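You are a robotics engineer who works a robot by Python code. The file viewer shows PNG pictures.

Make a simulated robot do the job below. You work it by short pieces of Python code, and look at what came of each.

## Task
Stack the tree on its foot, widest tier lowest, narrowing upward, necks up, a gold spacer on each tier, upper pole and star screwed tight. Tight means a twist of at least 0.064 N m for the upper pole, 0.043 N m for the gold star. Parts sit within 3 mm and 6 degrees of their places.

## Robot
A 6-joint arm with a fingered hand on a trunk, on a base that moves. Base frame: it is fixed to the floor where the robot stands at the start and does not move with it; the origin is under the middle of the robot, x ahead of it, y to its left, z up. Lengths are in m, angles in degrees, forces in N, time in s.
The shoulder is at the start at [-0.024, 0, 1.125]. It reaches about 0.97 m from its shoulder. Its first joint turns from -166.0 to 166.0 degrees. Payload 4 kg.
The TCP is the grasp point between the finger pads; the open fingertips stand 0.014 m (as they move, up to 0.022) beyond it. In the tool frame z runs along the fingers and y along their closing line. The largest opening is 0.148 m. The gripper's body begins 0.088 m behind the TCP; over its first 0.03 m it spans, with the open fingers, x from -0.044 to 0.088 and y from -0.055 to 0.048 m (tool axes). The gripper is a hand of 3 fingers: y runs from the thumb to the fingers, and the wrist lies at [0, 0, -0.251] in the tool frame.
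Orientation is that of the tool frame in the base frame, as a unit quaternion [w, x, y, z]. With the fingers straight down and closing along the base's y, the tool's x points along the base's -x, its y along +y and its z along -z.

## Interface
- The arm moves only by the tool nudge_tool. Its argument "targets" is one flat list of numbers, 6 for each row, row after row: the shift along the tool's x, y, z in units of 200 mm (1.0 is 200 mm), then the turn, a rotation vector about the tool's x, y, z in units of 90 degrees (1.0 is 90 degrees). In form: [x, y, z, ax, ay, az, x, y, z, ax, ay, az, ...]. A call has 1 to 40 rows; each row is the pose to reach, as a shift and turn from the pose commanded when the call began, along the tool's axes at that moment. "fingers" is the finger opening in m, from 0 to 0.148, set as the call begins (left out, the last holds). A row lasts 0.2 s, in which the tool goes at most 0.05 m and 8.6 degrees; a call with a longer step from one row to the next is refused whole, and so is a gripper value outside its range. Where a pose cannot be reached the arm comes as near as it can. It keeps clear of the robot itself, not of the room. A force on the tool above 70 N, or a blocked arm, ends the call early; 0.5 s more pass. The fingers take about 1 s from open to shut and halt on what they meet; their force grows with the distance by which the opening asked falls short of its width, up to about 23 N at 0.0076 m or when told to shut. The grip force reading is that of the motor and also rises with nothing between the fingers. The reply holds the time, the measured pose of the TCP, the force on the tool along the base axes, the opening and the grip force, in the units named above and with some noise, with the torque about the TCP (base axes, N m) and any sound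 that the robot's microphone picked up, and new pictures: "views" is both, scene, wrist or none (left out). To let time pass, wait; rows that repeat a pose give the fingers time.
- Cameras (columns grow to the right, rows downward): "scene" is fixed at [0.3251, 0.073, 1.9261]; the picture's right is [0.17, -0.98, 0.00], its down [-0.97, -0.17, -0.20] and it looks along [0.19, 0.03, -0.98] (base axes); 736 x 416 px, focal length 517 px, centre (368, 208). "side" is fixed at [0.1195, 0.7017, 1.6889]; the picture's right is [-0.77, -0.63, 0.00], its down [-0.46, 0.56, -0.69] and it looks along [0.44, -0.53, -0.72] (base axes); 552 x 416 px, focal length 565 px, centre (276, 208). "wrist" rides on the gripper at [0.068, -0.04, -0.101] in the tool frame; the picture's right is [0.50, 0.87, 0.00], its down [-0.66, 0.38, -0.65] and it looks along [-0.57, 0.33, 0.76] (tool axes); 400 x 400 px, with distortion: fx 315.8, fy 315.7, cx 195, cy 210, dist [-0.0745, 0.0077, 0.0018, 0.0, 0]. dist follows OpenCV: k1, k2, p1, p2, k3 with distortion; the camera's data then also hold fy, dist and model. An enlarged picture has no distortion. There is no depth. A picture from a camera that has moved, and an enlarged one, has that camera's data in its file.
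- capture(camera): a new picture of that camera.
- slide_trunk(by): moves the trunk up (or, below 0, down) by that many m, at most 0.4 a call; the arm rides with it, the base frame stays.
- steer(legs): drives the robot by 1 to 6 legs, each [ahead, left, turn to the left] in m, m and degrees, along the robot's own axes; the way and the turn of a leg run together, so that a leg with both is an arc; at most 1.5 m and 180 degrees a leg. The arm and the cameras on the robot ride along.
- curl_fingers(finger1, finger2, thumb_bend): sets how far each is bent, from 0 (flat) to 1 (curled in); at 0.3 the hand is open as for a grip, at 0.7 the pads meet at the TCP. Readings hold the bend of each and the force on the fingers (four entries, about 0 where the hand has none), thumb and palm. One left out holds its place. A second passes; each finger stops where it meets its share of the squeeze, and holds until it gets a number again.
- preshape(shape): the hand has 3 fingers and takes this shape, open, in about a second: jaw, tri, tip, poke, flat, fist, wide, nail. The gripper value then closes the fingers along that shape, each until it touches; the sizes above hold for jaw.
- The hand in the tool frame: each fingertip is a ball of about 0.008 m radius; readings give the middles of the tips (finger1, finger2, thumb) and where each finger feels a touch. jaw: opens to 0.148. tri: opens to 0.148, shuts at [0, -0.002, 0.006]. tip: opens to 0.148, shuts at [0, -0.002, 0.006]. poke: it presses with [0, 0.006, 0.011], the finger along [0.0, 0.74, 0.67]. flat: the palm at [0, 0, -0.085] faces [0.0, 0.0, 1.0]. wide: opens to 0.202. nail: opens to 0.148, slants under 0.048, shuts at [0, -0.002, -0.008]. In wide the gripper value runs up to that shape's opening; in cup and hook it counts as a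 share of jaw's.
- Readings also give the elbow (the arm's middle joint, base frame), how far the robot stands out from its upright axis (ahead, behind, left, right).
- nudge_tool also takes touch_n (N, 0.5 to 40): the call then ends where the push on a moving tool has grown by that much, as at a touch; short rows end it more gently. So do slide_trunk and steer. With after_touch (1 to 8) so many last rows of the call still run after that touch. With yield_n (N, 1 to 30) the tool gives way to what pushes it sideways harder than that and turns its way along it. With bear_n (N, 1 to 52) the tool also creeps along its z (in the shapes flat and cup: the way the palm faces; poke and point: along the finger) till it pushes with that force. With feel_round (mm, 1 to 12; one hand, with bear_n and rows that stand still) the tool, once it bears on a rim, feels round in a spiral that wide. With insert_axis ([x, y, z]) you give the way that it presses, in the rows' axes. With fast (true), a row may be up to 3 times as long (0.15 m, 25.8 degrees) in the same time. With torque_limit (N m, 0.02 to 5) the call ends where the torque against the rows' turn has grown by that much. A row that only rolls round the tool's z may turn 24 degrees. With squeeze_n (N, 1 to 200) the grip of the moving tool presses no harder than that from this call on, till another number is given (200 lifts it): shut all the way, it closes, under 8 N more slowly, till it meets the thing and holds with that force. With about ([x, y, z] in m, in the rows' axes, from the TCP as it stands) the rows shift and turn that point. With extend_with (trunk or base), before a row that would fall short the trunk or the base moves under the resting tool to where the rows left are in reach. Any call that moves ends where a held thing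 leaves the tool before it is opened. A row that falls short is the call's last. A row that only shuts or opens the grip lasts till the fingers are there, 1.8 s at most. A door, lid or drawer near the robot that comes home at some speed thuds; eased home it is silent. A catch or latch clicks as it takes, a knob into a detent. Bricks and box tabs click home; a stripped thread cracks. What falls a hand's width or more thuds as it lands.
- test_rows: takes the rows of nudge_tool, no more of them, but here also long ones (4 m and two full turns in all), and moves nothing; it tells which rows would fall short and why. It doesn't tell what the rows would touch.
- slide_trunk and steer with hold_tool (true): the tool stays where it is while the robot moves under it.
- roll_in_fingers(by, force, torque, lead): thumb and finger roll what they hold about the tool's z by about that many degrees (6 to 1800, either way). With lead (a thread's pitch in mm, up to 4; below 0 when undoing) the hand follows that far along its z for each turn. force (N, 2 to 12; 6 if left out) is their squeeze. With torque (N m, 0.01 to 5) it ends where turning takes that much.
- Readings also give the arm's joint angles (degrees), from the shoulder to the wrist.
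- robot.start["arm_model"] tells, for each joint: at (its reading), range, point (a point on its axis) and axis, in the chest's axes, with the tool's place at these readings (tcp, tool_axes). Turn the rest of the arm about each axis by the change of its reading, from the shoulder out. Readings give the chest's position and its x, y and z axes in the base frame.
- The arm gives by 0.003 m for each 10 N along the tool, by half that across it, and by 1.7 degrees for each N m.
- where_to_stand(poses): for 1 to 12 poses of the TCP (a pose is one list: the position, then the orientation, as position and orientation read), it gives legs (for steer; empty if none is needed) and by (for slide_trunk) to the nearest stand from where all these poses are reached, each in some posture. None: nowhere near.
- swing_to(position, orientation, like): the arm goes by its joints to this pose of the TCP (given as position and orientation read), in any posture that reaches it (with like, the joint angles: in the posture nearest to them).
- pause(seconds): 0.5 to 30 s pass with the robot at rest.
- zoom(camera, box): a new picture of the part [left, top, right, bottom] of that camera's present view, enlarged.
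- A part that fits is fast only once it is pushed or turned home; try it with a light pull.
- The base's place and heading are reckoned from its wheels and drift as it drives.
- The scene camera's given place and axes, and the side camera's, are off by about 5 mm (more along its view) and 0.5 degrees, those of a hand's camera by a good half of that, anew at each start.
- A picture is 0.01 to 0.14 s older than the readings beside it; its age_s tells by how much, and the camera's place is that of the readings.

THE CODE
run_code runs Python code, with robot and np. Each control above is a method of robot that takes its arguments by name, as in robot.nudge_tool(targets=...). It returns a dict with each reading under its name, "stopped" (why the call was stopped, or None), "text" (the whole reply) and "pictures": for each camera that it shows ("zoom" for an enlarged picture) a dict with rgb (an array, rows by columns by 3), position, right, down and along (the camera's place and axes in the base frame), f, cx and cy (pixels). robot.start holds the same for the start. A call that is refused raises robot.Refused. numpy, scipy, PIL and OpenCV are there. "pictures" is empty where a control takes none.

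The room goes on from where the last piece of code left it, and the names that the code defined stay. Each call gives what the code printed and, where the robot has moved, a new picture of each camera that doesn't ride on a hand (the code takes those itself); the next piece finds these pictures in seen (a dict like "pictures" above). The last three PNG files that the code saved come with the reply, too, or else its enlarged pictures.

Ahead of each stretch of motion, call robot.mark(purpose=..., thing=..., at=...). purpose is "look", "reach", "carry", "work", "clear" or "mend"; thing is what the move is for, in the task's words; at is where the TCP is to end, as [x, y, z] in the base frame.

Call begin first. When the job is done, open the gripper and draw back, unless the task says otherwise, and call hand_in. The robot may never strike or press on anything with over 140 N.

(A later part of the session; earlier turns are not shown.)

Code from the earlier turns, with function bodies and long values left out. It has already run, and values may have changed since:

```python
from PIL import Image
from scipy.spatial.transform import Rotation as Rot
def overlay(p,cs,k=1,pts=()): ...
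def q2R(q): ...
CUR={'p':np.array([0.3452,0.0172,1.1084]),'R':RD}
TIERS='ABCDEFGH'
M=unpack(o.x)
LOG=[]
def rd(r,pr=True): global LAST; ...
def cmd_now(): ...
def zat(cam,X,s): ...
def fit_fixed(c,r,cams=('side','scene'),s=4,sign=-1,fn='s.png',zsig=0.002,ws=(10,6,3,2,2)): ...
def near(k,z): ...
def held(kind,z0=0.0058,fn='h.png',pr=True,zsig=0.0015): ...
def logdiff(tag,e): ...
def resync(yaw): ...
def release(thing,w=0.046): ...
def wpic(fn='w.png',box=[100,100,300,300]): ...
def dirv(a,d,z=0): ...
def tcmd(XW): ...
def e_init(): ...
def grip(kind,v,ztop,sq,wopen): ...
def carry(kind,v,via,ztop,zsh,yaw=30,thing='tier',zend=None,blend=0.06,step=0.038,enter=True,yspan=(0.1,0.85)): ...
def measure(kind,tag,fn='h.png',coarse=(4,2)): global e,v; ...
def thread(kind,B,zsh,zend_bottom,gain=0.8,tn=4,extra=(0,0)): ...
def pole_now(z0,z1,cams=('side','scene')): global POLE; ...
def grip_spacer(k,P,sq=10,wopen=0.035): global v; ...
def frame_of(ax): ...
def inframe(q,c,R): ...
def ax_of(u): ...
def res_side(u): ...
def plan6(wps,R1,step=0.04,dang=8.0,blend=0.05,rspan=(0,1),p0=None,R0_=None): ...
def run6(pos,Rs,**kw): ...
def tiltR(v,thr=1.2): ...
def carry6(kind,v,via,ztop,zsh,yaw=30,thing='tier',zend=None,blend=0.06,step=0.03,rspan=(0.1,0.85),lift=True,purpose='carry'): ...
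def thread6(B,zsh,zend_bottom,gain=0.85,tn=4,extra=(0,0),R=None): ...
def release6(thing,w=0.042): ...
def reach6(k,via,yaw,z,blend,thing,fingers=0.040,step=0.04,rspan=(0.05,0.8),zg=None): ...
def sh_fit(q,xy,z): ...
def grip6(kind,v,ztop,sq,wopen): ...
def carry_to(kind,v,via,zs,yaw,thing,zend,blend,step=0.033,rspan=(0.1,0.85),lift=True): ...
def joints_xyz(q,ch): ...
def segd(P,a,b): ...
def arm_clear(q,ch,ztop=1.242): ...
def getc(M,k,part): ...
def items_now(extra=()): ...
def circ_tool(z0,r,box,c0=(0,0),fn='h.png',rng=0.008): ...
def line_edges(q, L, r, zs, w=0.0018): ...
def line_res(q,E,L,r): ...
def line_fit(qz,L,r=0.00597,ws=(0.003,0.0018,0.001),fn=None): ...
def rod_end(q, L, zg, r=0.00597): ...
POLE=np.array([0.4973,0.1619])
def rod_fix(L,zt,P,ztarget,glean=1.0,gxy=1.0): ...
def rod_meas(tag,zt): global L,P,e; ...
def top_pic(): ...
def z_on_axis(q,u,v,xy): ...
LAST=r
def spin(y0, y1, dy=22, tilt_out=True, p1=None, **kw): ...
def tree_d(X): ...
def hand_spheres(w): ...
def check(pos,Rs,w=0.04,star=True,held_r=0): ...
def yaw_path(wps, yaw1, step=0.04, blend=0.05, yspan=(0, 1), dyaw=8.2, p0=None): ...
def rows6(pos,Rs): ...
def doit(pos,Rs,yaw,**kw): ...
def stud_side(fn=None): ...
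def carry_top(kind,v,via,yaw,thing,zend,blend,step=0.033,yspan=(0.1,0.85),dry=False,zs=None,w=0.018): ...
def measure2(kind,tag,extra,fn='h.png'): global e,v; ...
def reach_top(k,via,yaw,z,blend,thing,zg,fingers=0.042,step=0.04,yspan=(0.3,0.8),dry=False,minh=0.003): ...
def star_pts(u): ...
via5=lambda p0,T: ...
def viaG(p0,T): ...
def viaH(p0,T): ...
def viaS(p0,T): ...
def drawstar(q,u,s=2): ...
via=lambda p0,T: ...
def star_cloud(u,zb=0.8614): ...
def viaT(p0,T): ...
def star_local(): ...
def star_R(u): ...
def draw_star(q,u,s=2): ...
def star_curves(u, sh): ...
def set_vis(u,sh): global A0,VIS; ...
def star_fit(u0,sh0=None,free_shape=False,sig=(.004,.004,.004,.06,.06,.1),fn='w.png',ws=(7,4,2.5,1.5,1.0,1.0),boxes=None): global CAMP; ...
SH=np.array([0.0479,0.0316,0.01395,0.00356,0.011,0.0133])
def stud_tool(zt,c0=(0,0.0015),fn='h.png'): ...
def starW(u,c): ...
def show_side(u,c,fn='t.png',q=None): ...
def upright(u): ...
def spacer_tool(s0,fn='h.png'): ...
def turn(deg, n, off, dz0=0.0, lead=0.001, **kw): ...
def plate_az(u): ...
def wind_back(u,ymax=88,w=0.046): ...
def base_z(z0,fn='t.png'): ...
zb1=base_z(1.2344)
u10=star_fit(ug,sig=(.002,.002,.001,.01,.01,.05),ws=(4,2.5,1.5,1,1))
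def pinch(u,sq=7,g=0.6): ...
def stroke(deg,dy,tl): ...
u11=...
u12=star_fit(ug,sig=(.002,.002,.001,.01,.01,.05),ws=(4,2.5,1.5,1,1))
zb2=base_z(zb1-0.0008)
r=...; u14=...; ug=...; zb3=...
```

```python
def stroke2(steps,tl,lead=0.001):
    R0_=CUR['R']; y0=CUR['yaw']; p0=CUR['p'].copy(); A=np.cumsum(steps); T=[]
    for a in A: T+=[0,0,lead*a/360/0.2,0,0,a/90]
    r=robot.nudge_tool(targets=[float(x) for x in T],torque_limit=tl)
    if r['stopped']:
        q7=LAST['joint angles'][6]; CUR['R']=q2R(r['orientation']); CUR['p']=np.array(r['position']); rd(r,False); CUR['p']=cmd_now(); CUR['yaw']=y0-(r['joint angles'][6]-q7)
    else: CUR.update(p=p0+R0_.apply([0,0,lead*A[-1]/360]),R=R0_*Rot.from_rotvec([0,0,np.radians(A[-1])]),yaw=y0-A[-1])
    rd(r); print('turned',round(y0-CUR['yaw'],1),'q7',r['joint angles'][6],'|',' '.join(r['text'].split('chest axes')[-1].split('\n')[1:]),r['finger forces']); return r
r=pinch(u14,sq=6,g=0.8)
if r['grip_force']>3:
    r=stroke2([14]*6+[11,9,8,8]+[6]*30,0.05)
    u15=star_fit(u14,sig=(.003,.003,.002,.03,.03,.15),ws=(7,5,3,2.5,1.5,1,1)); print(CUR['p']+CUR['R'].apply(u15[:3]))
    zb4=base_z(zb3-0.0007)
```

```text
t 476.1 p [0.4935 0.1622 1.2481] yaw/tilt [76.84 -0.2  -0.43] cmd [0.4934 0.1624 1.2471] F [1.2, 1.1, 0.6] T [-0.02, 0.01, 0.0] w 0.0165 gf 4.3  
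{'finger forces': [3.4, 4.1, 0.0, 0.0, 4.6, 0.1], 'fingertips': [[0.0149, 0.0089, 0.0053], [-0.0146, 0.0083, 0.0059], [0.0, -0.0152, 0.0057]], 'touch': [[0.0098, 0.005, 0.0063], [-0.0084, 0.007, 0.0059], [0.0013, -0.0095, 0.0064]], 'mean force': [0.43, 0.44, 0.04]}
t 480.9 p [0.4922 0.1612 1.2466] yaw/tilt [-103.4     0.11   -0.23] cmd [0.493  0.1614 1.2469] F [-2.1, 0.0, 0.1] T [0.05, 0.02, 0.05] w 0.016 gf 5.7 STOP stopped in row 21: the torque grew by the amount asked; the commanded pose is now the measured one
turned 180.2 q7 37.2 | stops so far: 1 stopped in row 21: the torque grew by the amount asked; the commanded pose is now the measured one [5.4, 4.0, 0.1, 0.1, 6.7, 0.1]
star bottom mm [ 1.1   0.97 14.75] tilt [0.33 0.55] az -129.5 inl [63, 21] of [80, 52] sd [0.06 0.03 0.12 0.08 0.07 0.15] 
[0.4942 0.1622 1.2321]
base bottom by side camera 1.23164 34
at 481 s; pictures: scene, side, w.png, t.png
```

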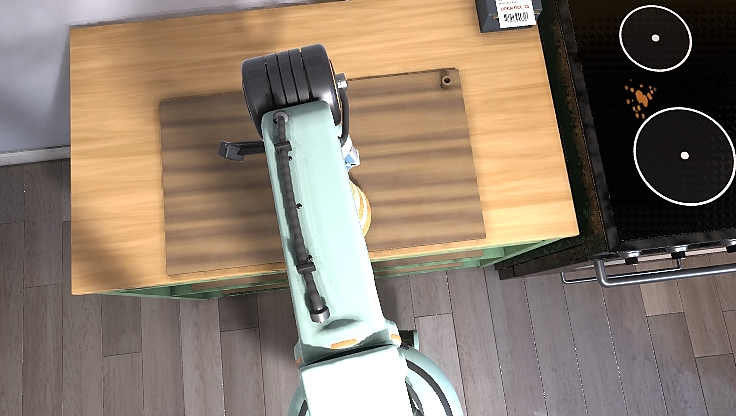

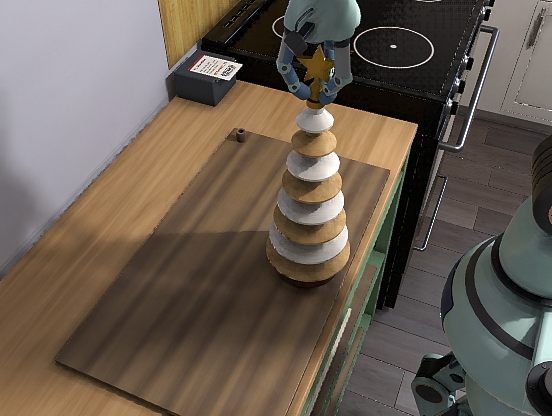

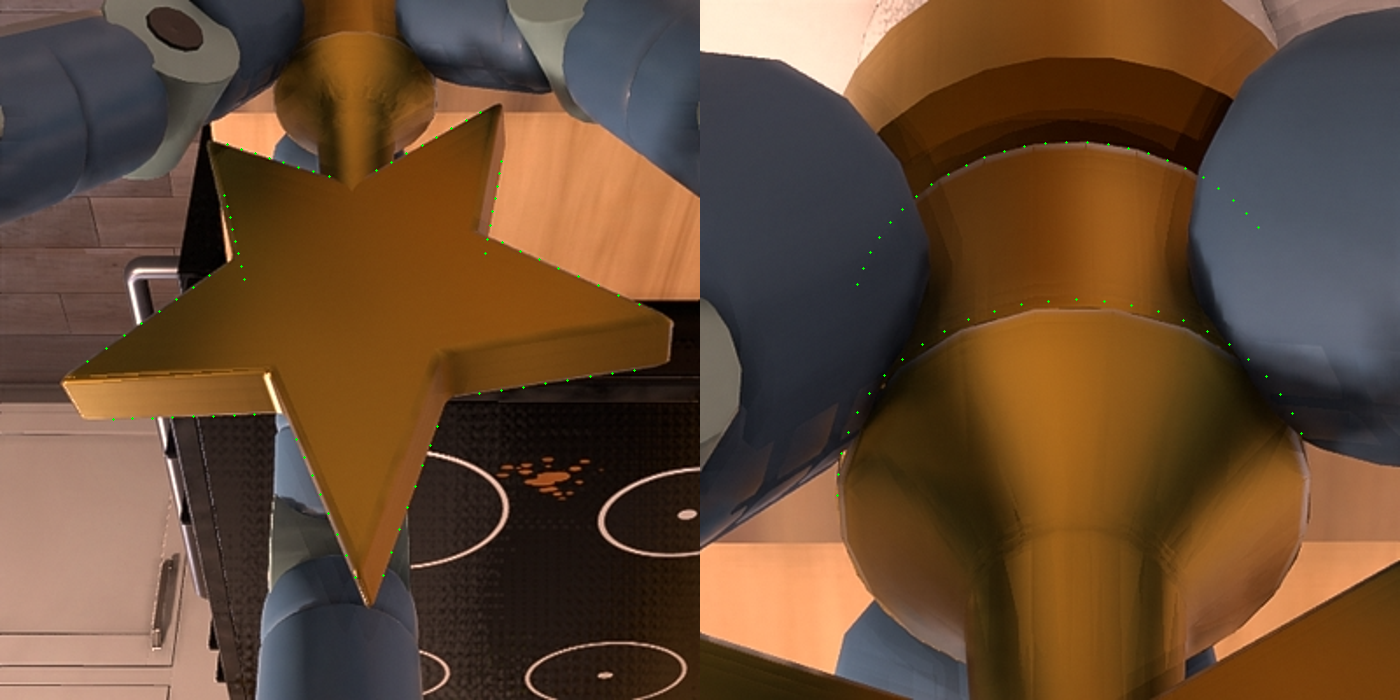

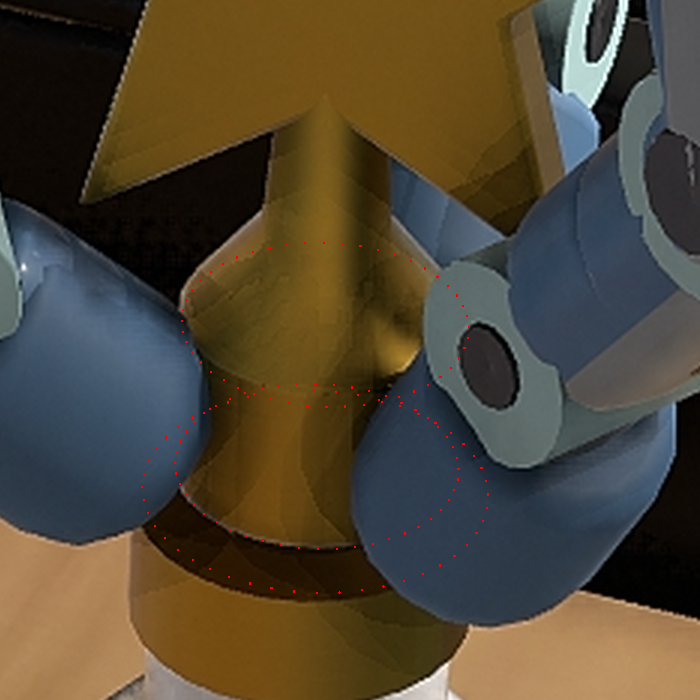

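```python
y=CUR['yaw']
r=run6([CUR['p']]*2,[CUR['R']]*2,fingers=0.0,squeeze_n=10); CUR['yaw']=y
print({k:r[k] for k in('finger forces','fingertips','touch','mean force') if k in r})
tz=[r['ft_torque'][2]]
r=rd(robot.pause(seconds=0.5)); tz.append(r['ft_torque'][2]); print(r['text'][:300])
print({k:r[k] for k in('finger forces','fingertips','touch','mean force') if k in r})
u16=star_fit(u15,sig=(.003,.003,.002,.03,.03,.15),ws=(4,3,2.5,1.5,1,1)); print('plate az',plate_az(u15),plate_az(u16))
free=[l['ft_torque'][2] for l in LOG if l['grip_force']<0.5 and l['t']>100]; print('free noise',np.mean(free),np.std(free),len(free))
```

```text
t 481.4 p [0.4921 0.1613 1.2464] yaw/tilt [-103.4     0.11   -0.23] cmd [0.493  0.1614 1.2469] F [-3.1, -0.1, 0.5] T [-0.01, 0.01, 0.08] w 0.0161 gf 10.4  
{'finger forces': [9.6, 7.0, 0.0, 0.0, 10.6, 0.0], 'fingertips': [[0.0151, 0.0085, 0.0044], [-0.0137, 0.0077, 0.0049], [-0.0001, -0.015, 0.0057]], 'touch': [[0.0114, 0.0058, 0.005], [-0.0091, 0.0065, 0.0047], [0.0026, -0.0087, 0.0065]], 'mean force': [-1.44, -0.4, -0.07]}
t 481.9 p [0.4923 0.1613 1.2464] yaw/tilt [-103.32    0.02   -0.16] cmd [0.493  0.1614 1.2469] F [-3.6, 0.1, -0.4] T [0.01, 0.06, 0.07] w 0.0161 gf 10.3  
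t: 481.9
position: [0.4923, 0.1613, 1.2464]
orientation: [0.001, 0.784, 0.62, -0.001]
wrist_force: [-3.6, 0.1, -0.4]
mean force: [-2.61, -0.57, 0.2]
ft_torque: [0.01, 0.06, 0.07]
grip_width: 0.0161
grip_force: 10.3
shape: tip
bend: [0.65, 0.66, 0.67]
finger forces: [9.5, 7.0, 0.0, 0.1, 10.6, 0.0]
fi
{'finger forces': [9.5, 7.0, 0.0, 0.1, 10.6, 0.0], 'fingertips': [[0.0151, 0.0085, 0.0044], [-0.0137, 0.0077, 0.0049], [-0.0001, -0.015, 0.0057]], 'touch': [[0.011, 0.0065, 0.0042], [-0.0089, 0.0059, 0.0047], [0.0025, -0.0091, 0.0063]], 'mean force': [-2.61, -0.57, 0.2]}
star bottom mm [ 1.1   1.3  14.48] tilt [0.38 0.56] az -129.5 inl [64, 18] of [80, 52] sd [0.07 0.05 0.13 0.08 0.07 0.16] 
plate az -153.91905376174788 -153.8851627879658
free noise 0.0006122448979591833 0.019315655410573698 49
at 482 s; pictures: scene, side, w.png
```

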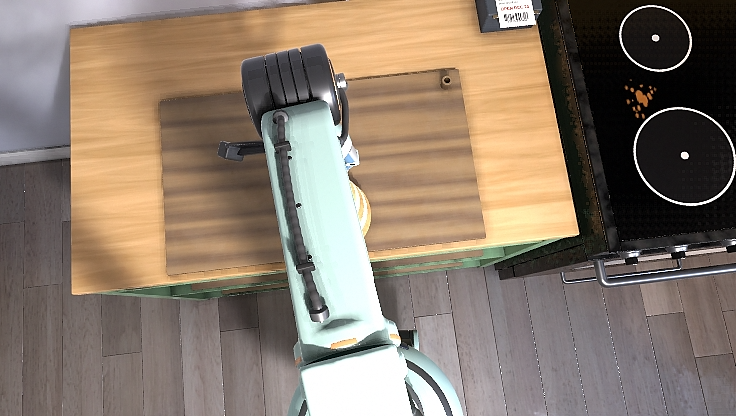

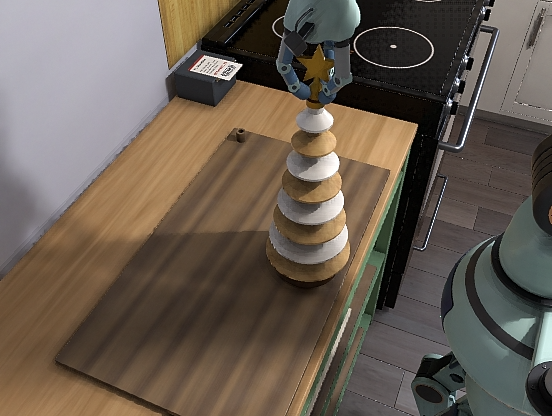

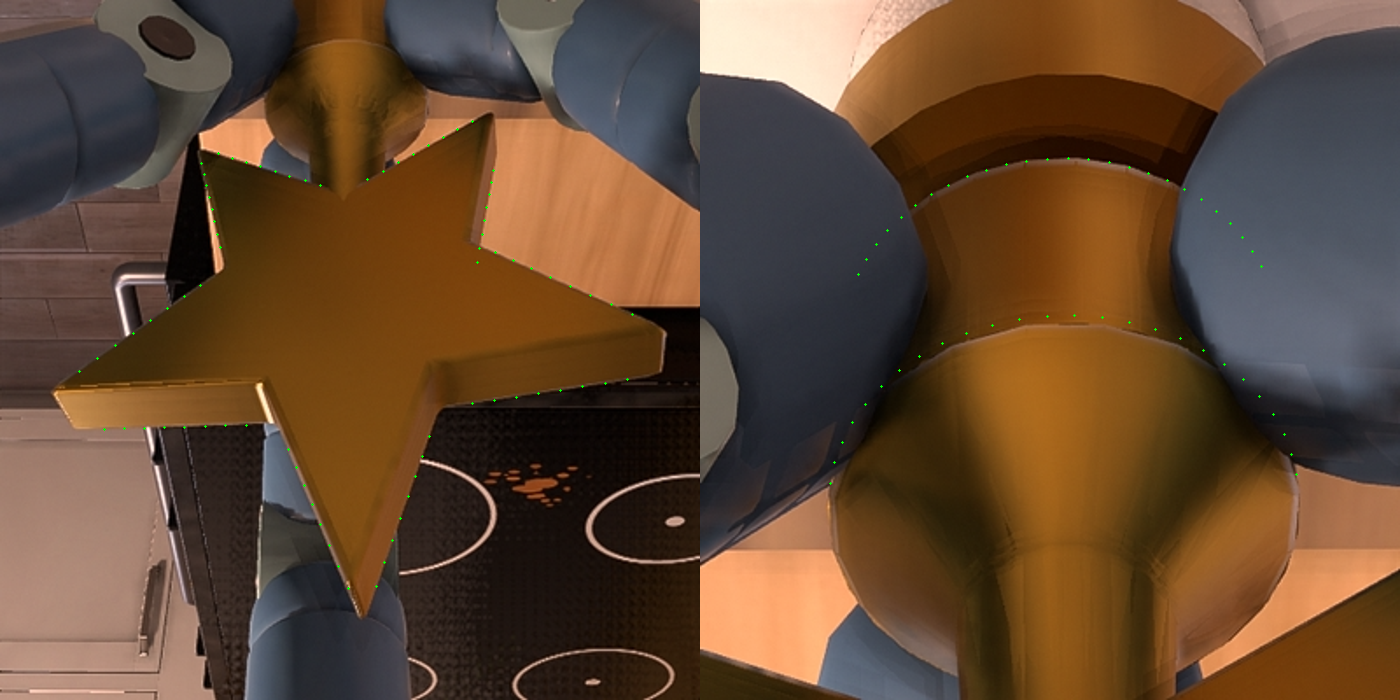

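```python
R0_=CUR['R']; y0=CUR['yaw']; q7=LAST['joint angles'][6]; sh=R0_.inv().apply([-0.0006,0,0]); T=[]
for i in range(10): T+=list(sh*min(1,(i+1)/2)/0.2)+[0,0,(i+1)*1.0/90]
r=robot.nudge_tool(targets=[float(x) for x in T],torque_limit=0.022)
CUR['R']=q2R(r['orientation']); CUR['p']=np.array(r['position']); rd(r,False); CUR['p']=cmd_now(); CUR['yaw']=y0-(r['joint angles'][6]-q7); rd(r)
print('turned',round(y0-CUR['yaw'],1),'|',' '.join(r['text'].split('chest axes')[-1].split('\n')[1:]),r['finger forces'])
r=rd(robot.pause(seconds=0.5)); print(r['mean force'])
u17=star_fit(u16,sig=(.003,.003,.002,.03,.03,.15),ws=(5,3,2.5,1.5,1,1)); print('plate az',plate_az(u17))
zb5=base_z(zb4)
```

```text
t 486.1 p [0.4916 0.1619 1.2471] yaw/tilt [-112.43   -0.19   -0.29] cmd [0.4927 0.1619 1.2468] F [-3.1, -0.6, 0.0] T [-0.05, 0.03, 0.08] w 0.0155 gf 9.8 STOP stopped in row 10: the torque grew by the amount asked; the commanded pose is now the measured one
turned 9.3 | stops so far: 1 stopped in row 10: the torque grew by the amount asked; the commanded pose is now the measured one [10.1, 7.6, 0.0, 0.0, 10.1, 0.0]
t 486.7 p [0.4916 0.1619 1.2471] yaw/tilt [-112.43   -0.19   -0.29] cmd [0.4927 0.1619 1.2468] F [-2.0, 0.2, 0.5] T [-0.01, 0.02, 0.11] w 0.0155 gf 9.8  
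[-2.66, -0.22, 0.12]
star bottom mm [ 1.19  1.8  14.53] tilt [0.47 0.73] az -131.3 inl [69, 16] of [80, 52] sd [0.06 0.04 0.11 0.07 0.07 0.14] 
plate az -161.12146280301857
base bottom by side camera 1.23161 17
at 487 s; pictures: scene, side, w.png, t.png
```

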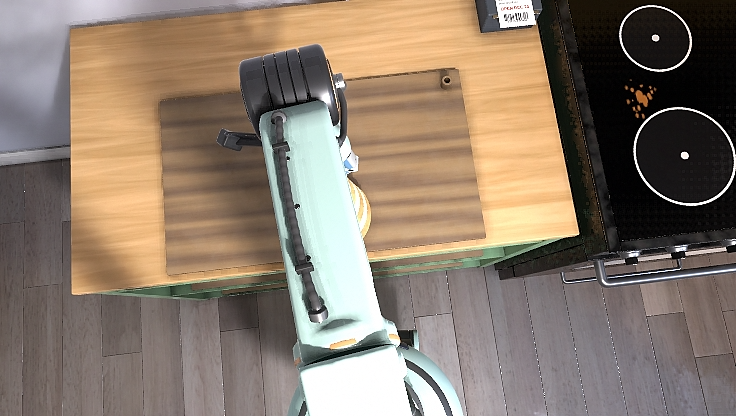

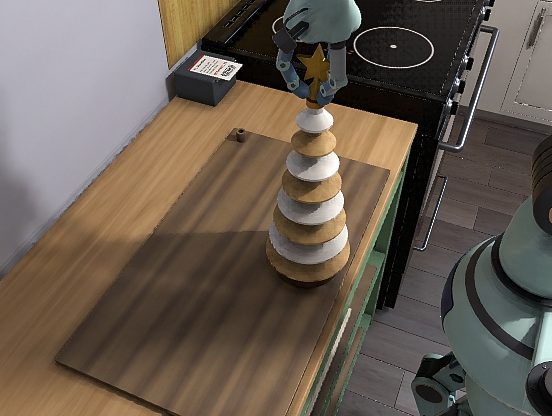

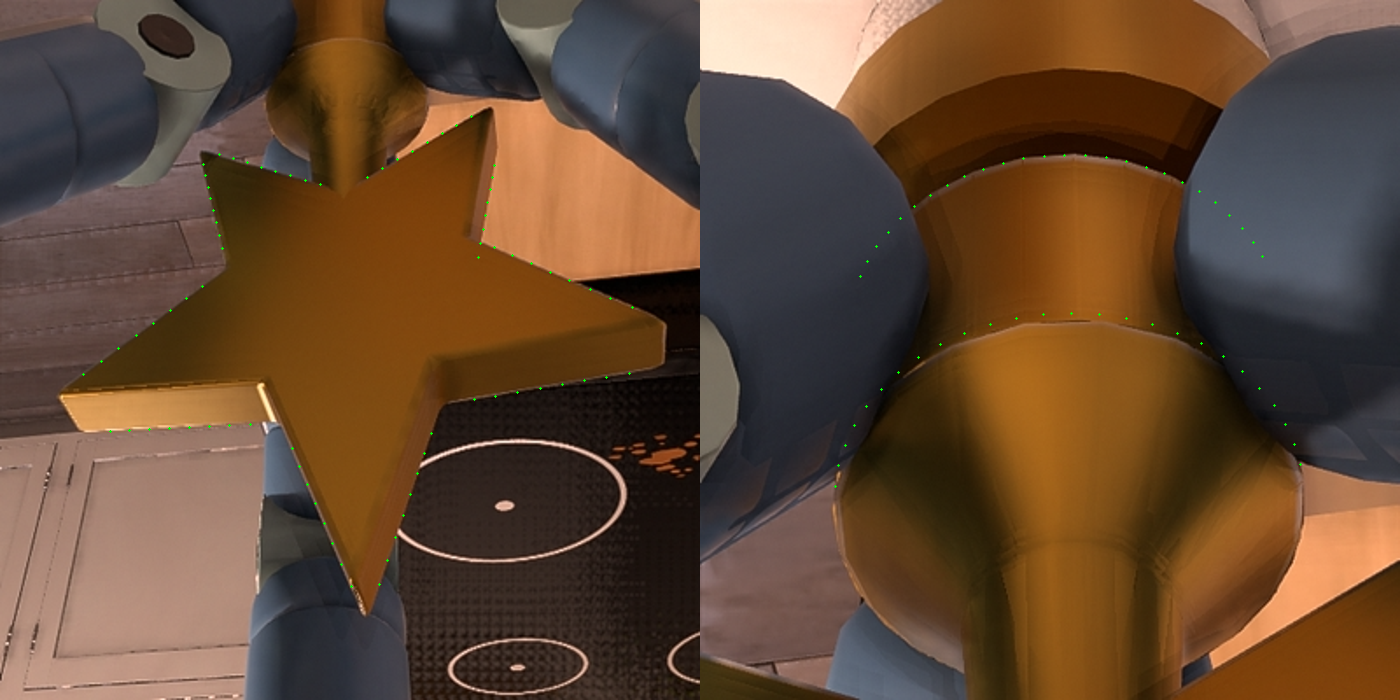

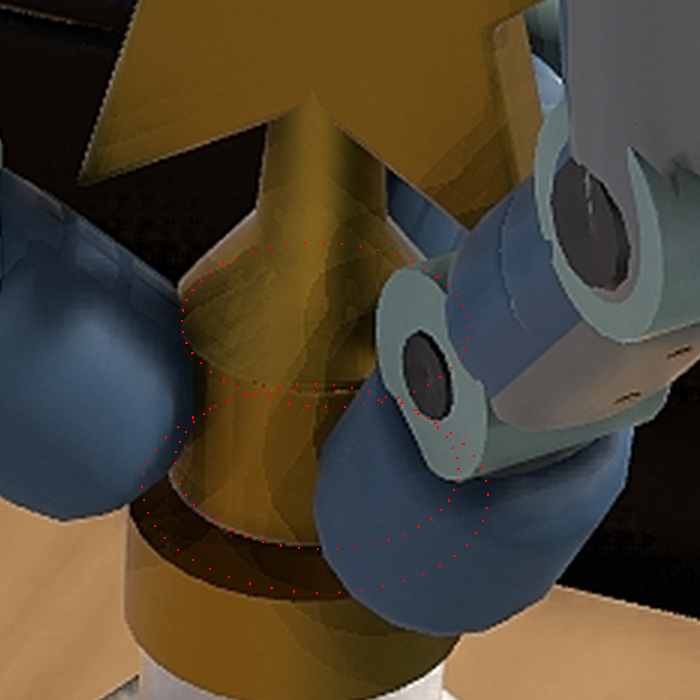

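```python
pa=plate_az(u17); SU2=np.r_[POLE,1.2316+SH[0],np.radians(pa),SH[1:4]]; STARP=star_cloud(SU2)
p0=CUR['p'].copy(); y=CUR['yaw']; end=np.array([0.40,-0.02,1.37])
pos,Rs=yaw_path([p0+[0,0,0.125],end],y+60,step=0.035,blend=[0.025],yspan=(0.42,1))
pos=[p0+[0,0,0.006]]+pos; Rs=[CUR['R']]+Rs
o=check(pos,Rs,w=0.09); print(np.round(o[:,2]*1000)); print(robot.test_rows(targets=rows6(pos,Rs))['text'][:200])
robot.mark(purpose='clear',thing='gold star',at=[float(x) for x in end])
r=run6([CUR['p']],[CUR['R']],fingers=0.09); CUR['yaw']=y
u18=star_fit(u17,sig=(.003,.003,.002,.03,.03,.15),ws=(5,3,2.5,1.5,1,1)); print('plate az',plate_az(u18)); zb6=base_z(zb5)
```

```text
arm [211 215 229 245 264 284 295 295 299 299 299 299 299 299 299 299 299 299] 
hand [ 32  35  39  48  59  73  91 108 115 113 113 117 125 136 149 163 175 186] 
star 15.0 q7 [ 46. -50.]
[ 20.  22.  25.  16.  15.  22.  39.  53.  51.  45.  46.  55.  70.  85. 100. 113. 126. 137.]
every row is in reach
fingertips at the last pose, as now bent (base frame): [[0.397, -0.002, 1.365], [0.413, -0.025, 1.364], [0.388, -0.028, 1.364]]
t 488.1 p [0.4935 0.1617 1.2473] yaw/tilt [-112.59   -0.     -0.41] cmd [0.4927 0.1619 1.2468] F [-0.5, -0.7, 0.4] T [-0.02, -0.04, 0.01] w 0.0898 gf 0.0  
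star bottom mm [ 0.51  0.47 14.7 ] tilt [0.4  0.77] az -131.4 inl [67, 22] of [80, 52] sd [0.05 0.03 0.1  0.06 0.07 0.13] 
plate az -161.05155275689597
base bottom by side camera 1.23151 61
at 488 s; pictures: scene, side, w.png, t.png
```

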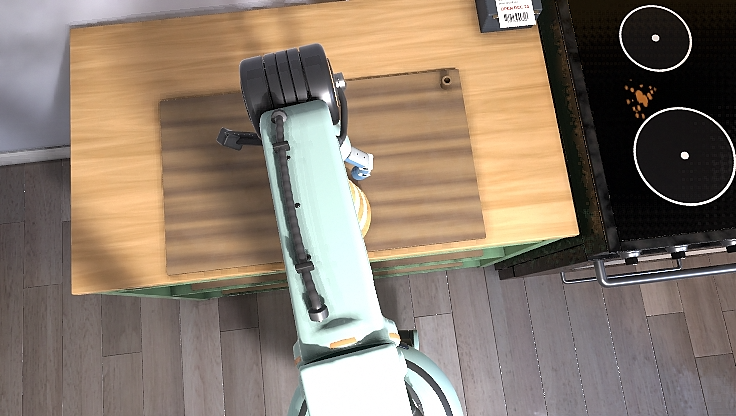

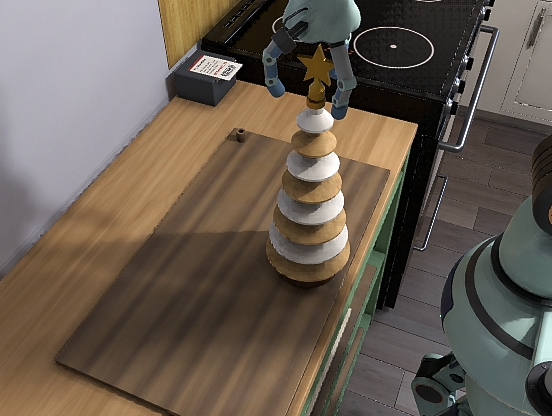

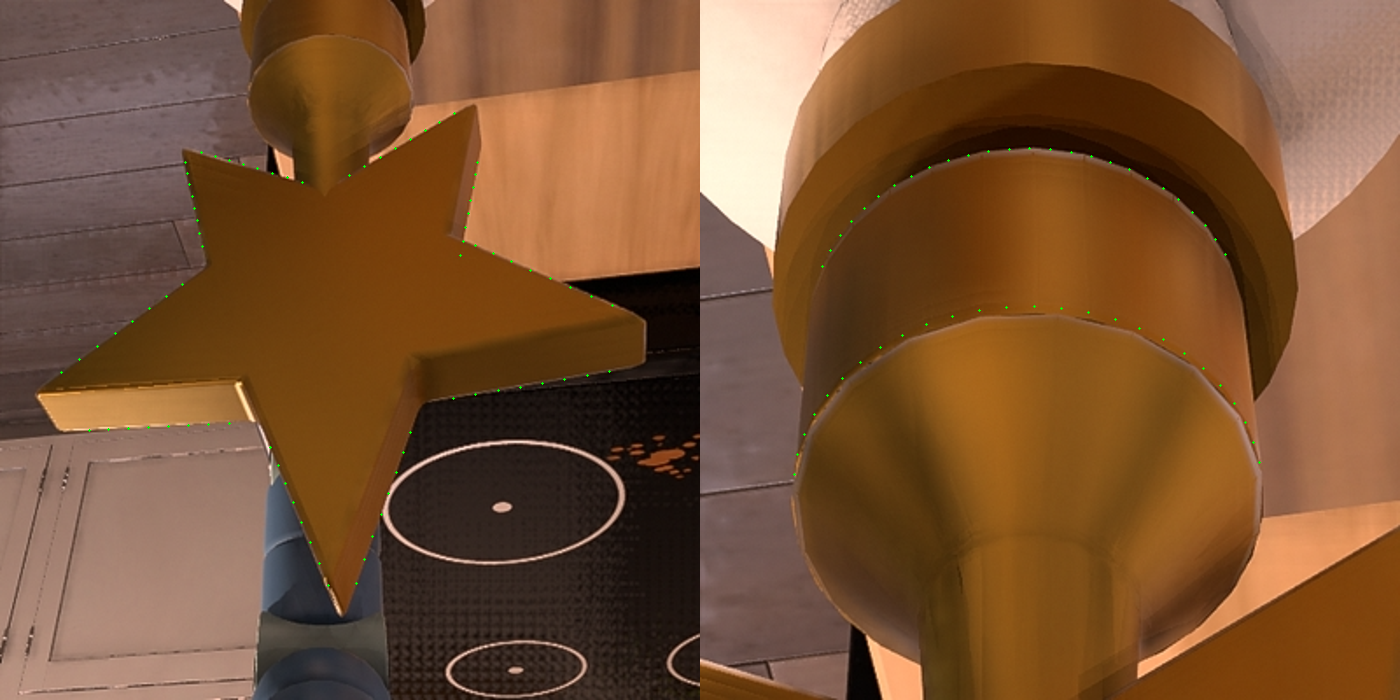

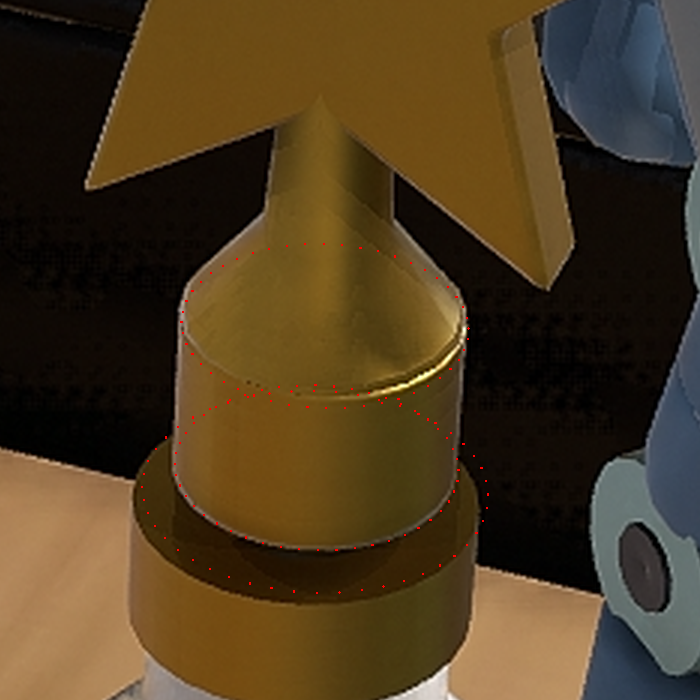

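```python
p0=CUR['p'].copy(); y=CUR['yaw']; end=np.array([0.47,-0.03,1.37])
pos,Rs=yaw_path([p0+[0,0,0.125],end],y,step=0.035,blend=[0.025])
pos=[p0+[0,0,0.008]]+pos; Rs=[CUR['R']]+Rs
o=check(pos,Rs,w=0.09); assert o[:,2].min()>0.01
robot.mark(purpose='clear',thing='gold star',at=[float(x) for x in end])
r=doit(pos,Rs,y); print(' '.join(r['text'].split('chest axes')[-1].split('\n')[1:]))
q=zat('side',np.r_[POLE,1.085],2.0); Image.fromarray(q['rgb']).resize((1104,832),Image.BICUBIC).save('t.png')
for i,k in enumerate(TIERS):
    z=0.9011+0.041*i+0.004+(0.0002 if i>3 else 0)
    c=fit_fixed(np.r_[POLE,z],M['r'][k],cams=('side','scene'),s=3 if i<3 else 4,sign=0,fn=None,zsig=0.002,ws=(4,3,2,1.5)); print(k,'r',round(M['r'][k],4),'off mm',np.round((c-np.r_[POLE,z])*1000,1))
```

```text
arm [213 220 241 266 295 294 297 299 299 299 299 299 299] 
hand [ 33  36  45  58  79 103 116 118 126 139 154 170 183] 
star 15.0 q7 [46. 11.]
t 491.1 p [ 0.4681 -0.0297  1.3711] yaw/tilt [-112.59    0.13    0.19] cmd [ 0.47 -0.03  1.37] F [0.0, -0.1, 0.4] T [0.01, 0.0, 0.01] w 0.0899 gf 0.1  
stops so far: 1
fixed fit [0.4977 0.1617 0.9014] [72, 80]
A r 0.0761 off mm [ 0.4 -0.2 -3.7]
fixed fit [0.4973 0.1626 0.9463] [75, 85]
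B r 0.069 off mm [-0.   0.7  0.2]
fixed fit [0.4976 0.162  0.9873] [78, 92]
C r 0.0621 off mm [0.3 0.1 0.2]
fixed fit [0.4972 0.1622 1.0282] [79, 86]
D r 0.055 off mm [-0.1  0.3  0.1]
fixed fit [0.4974 0.1617 1.0691] [88, 89]
E r 0.048 off mm [ 0.1 -0.2 -0.2]
fixed fit [0.4971 0.162  1.1101] [84, 80]
F r 0.041 off mm [-0.2  0.1 -0.2]
fixed fit [0.4977 0.162  1.151 ] [96, 81]
G r 0.034 off mm [ 0.4  0.1 -0.3]
fixed fit [0.4977 0.1628 1.1918] [89, 70]
H r 0.027 off mm [ 0.4  0.9 -0.5]
at 491 s; pictures: scene, side, t.png
```

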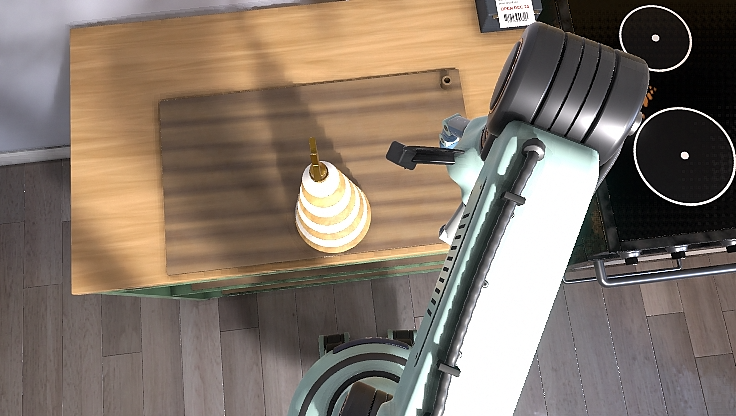

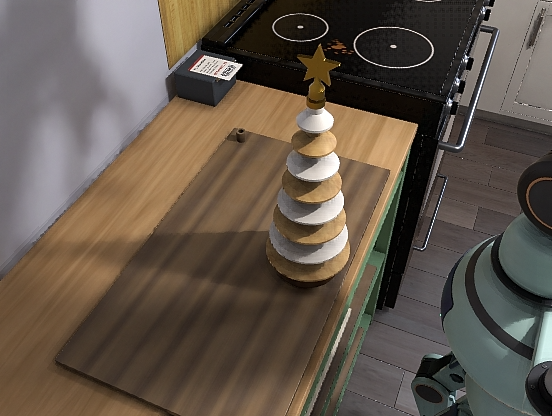

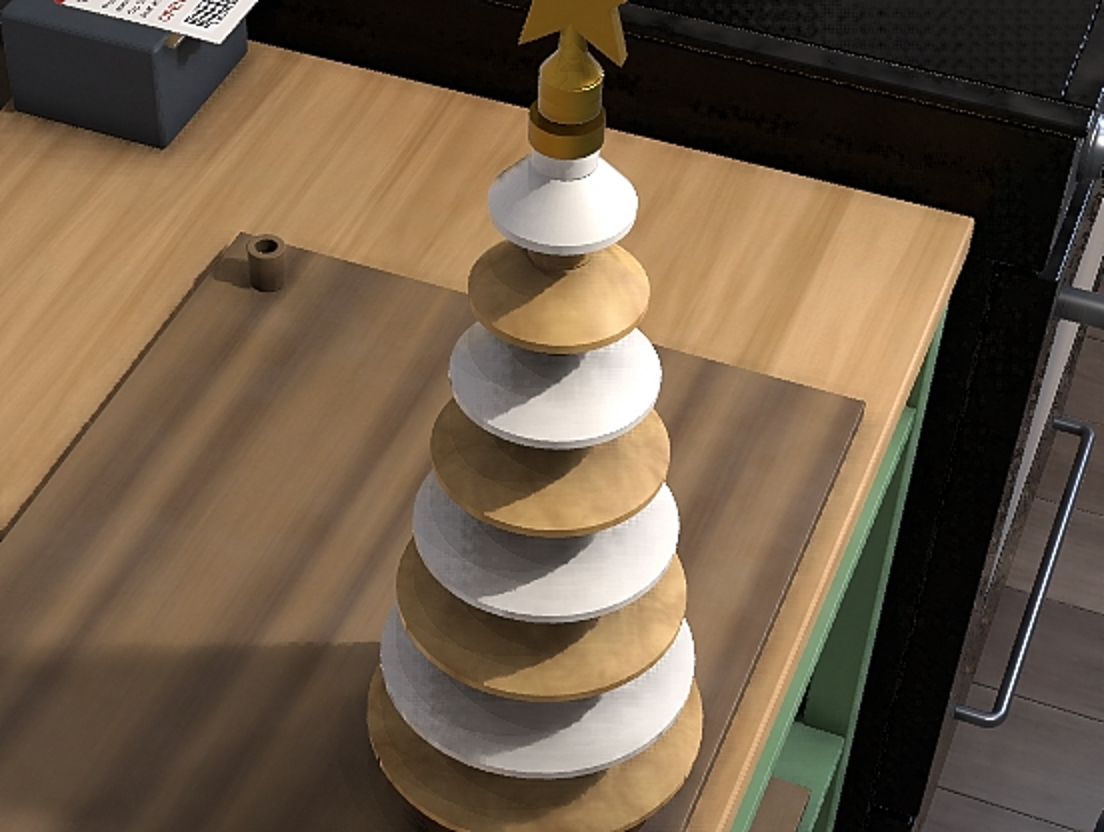

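```python
q=zat('side',np.r_[POLE,0.915],5)
Image.fromarray(overlay(q,[(np.r_[0.4977,0.1617,0.9051],M['r']['A']),(np.r_[0.4977,0.1617,0.9011],M['r']['A'])],2)).save('t.png')
c=fit_fixed(np.r_[0.4977,0.1617,0.9051],M['r']['A'],cams=('side','scene'),s=4,sign=0,fn=None,zsig=0.002,ws=(2,2,1.5))
```

```text
fixed fit [0.4975 0.1616 0.9054] [70, 84]
at 491 s; pictures: t.png
```

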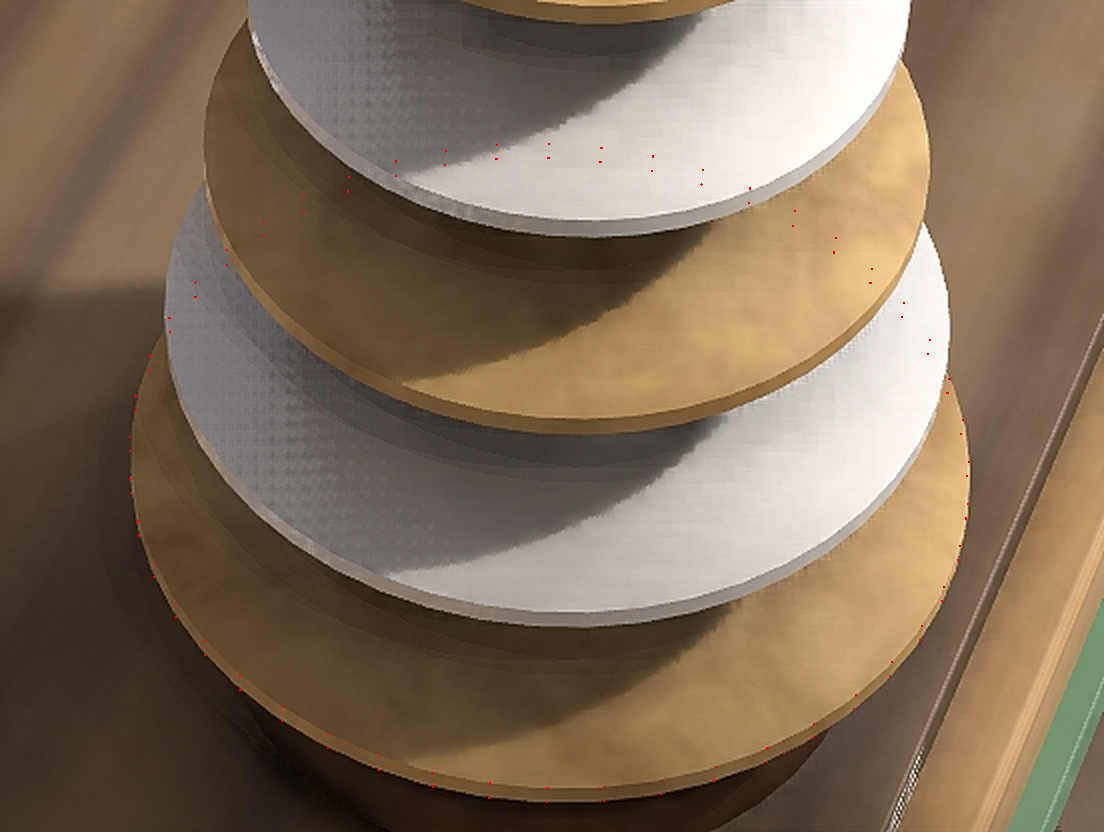

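Request:
hand_in()

```text
Handed in.
```

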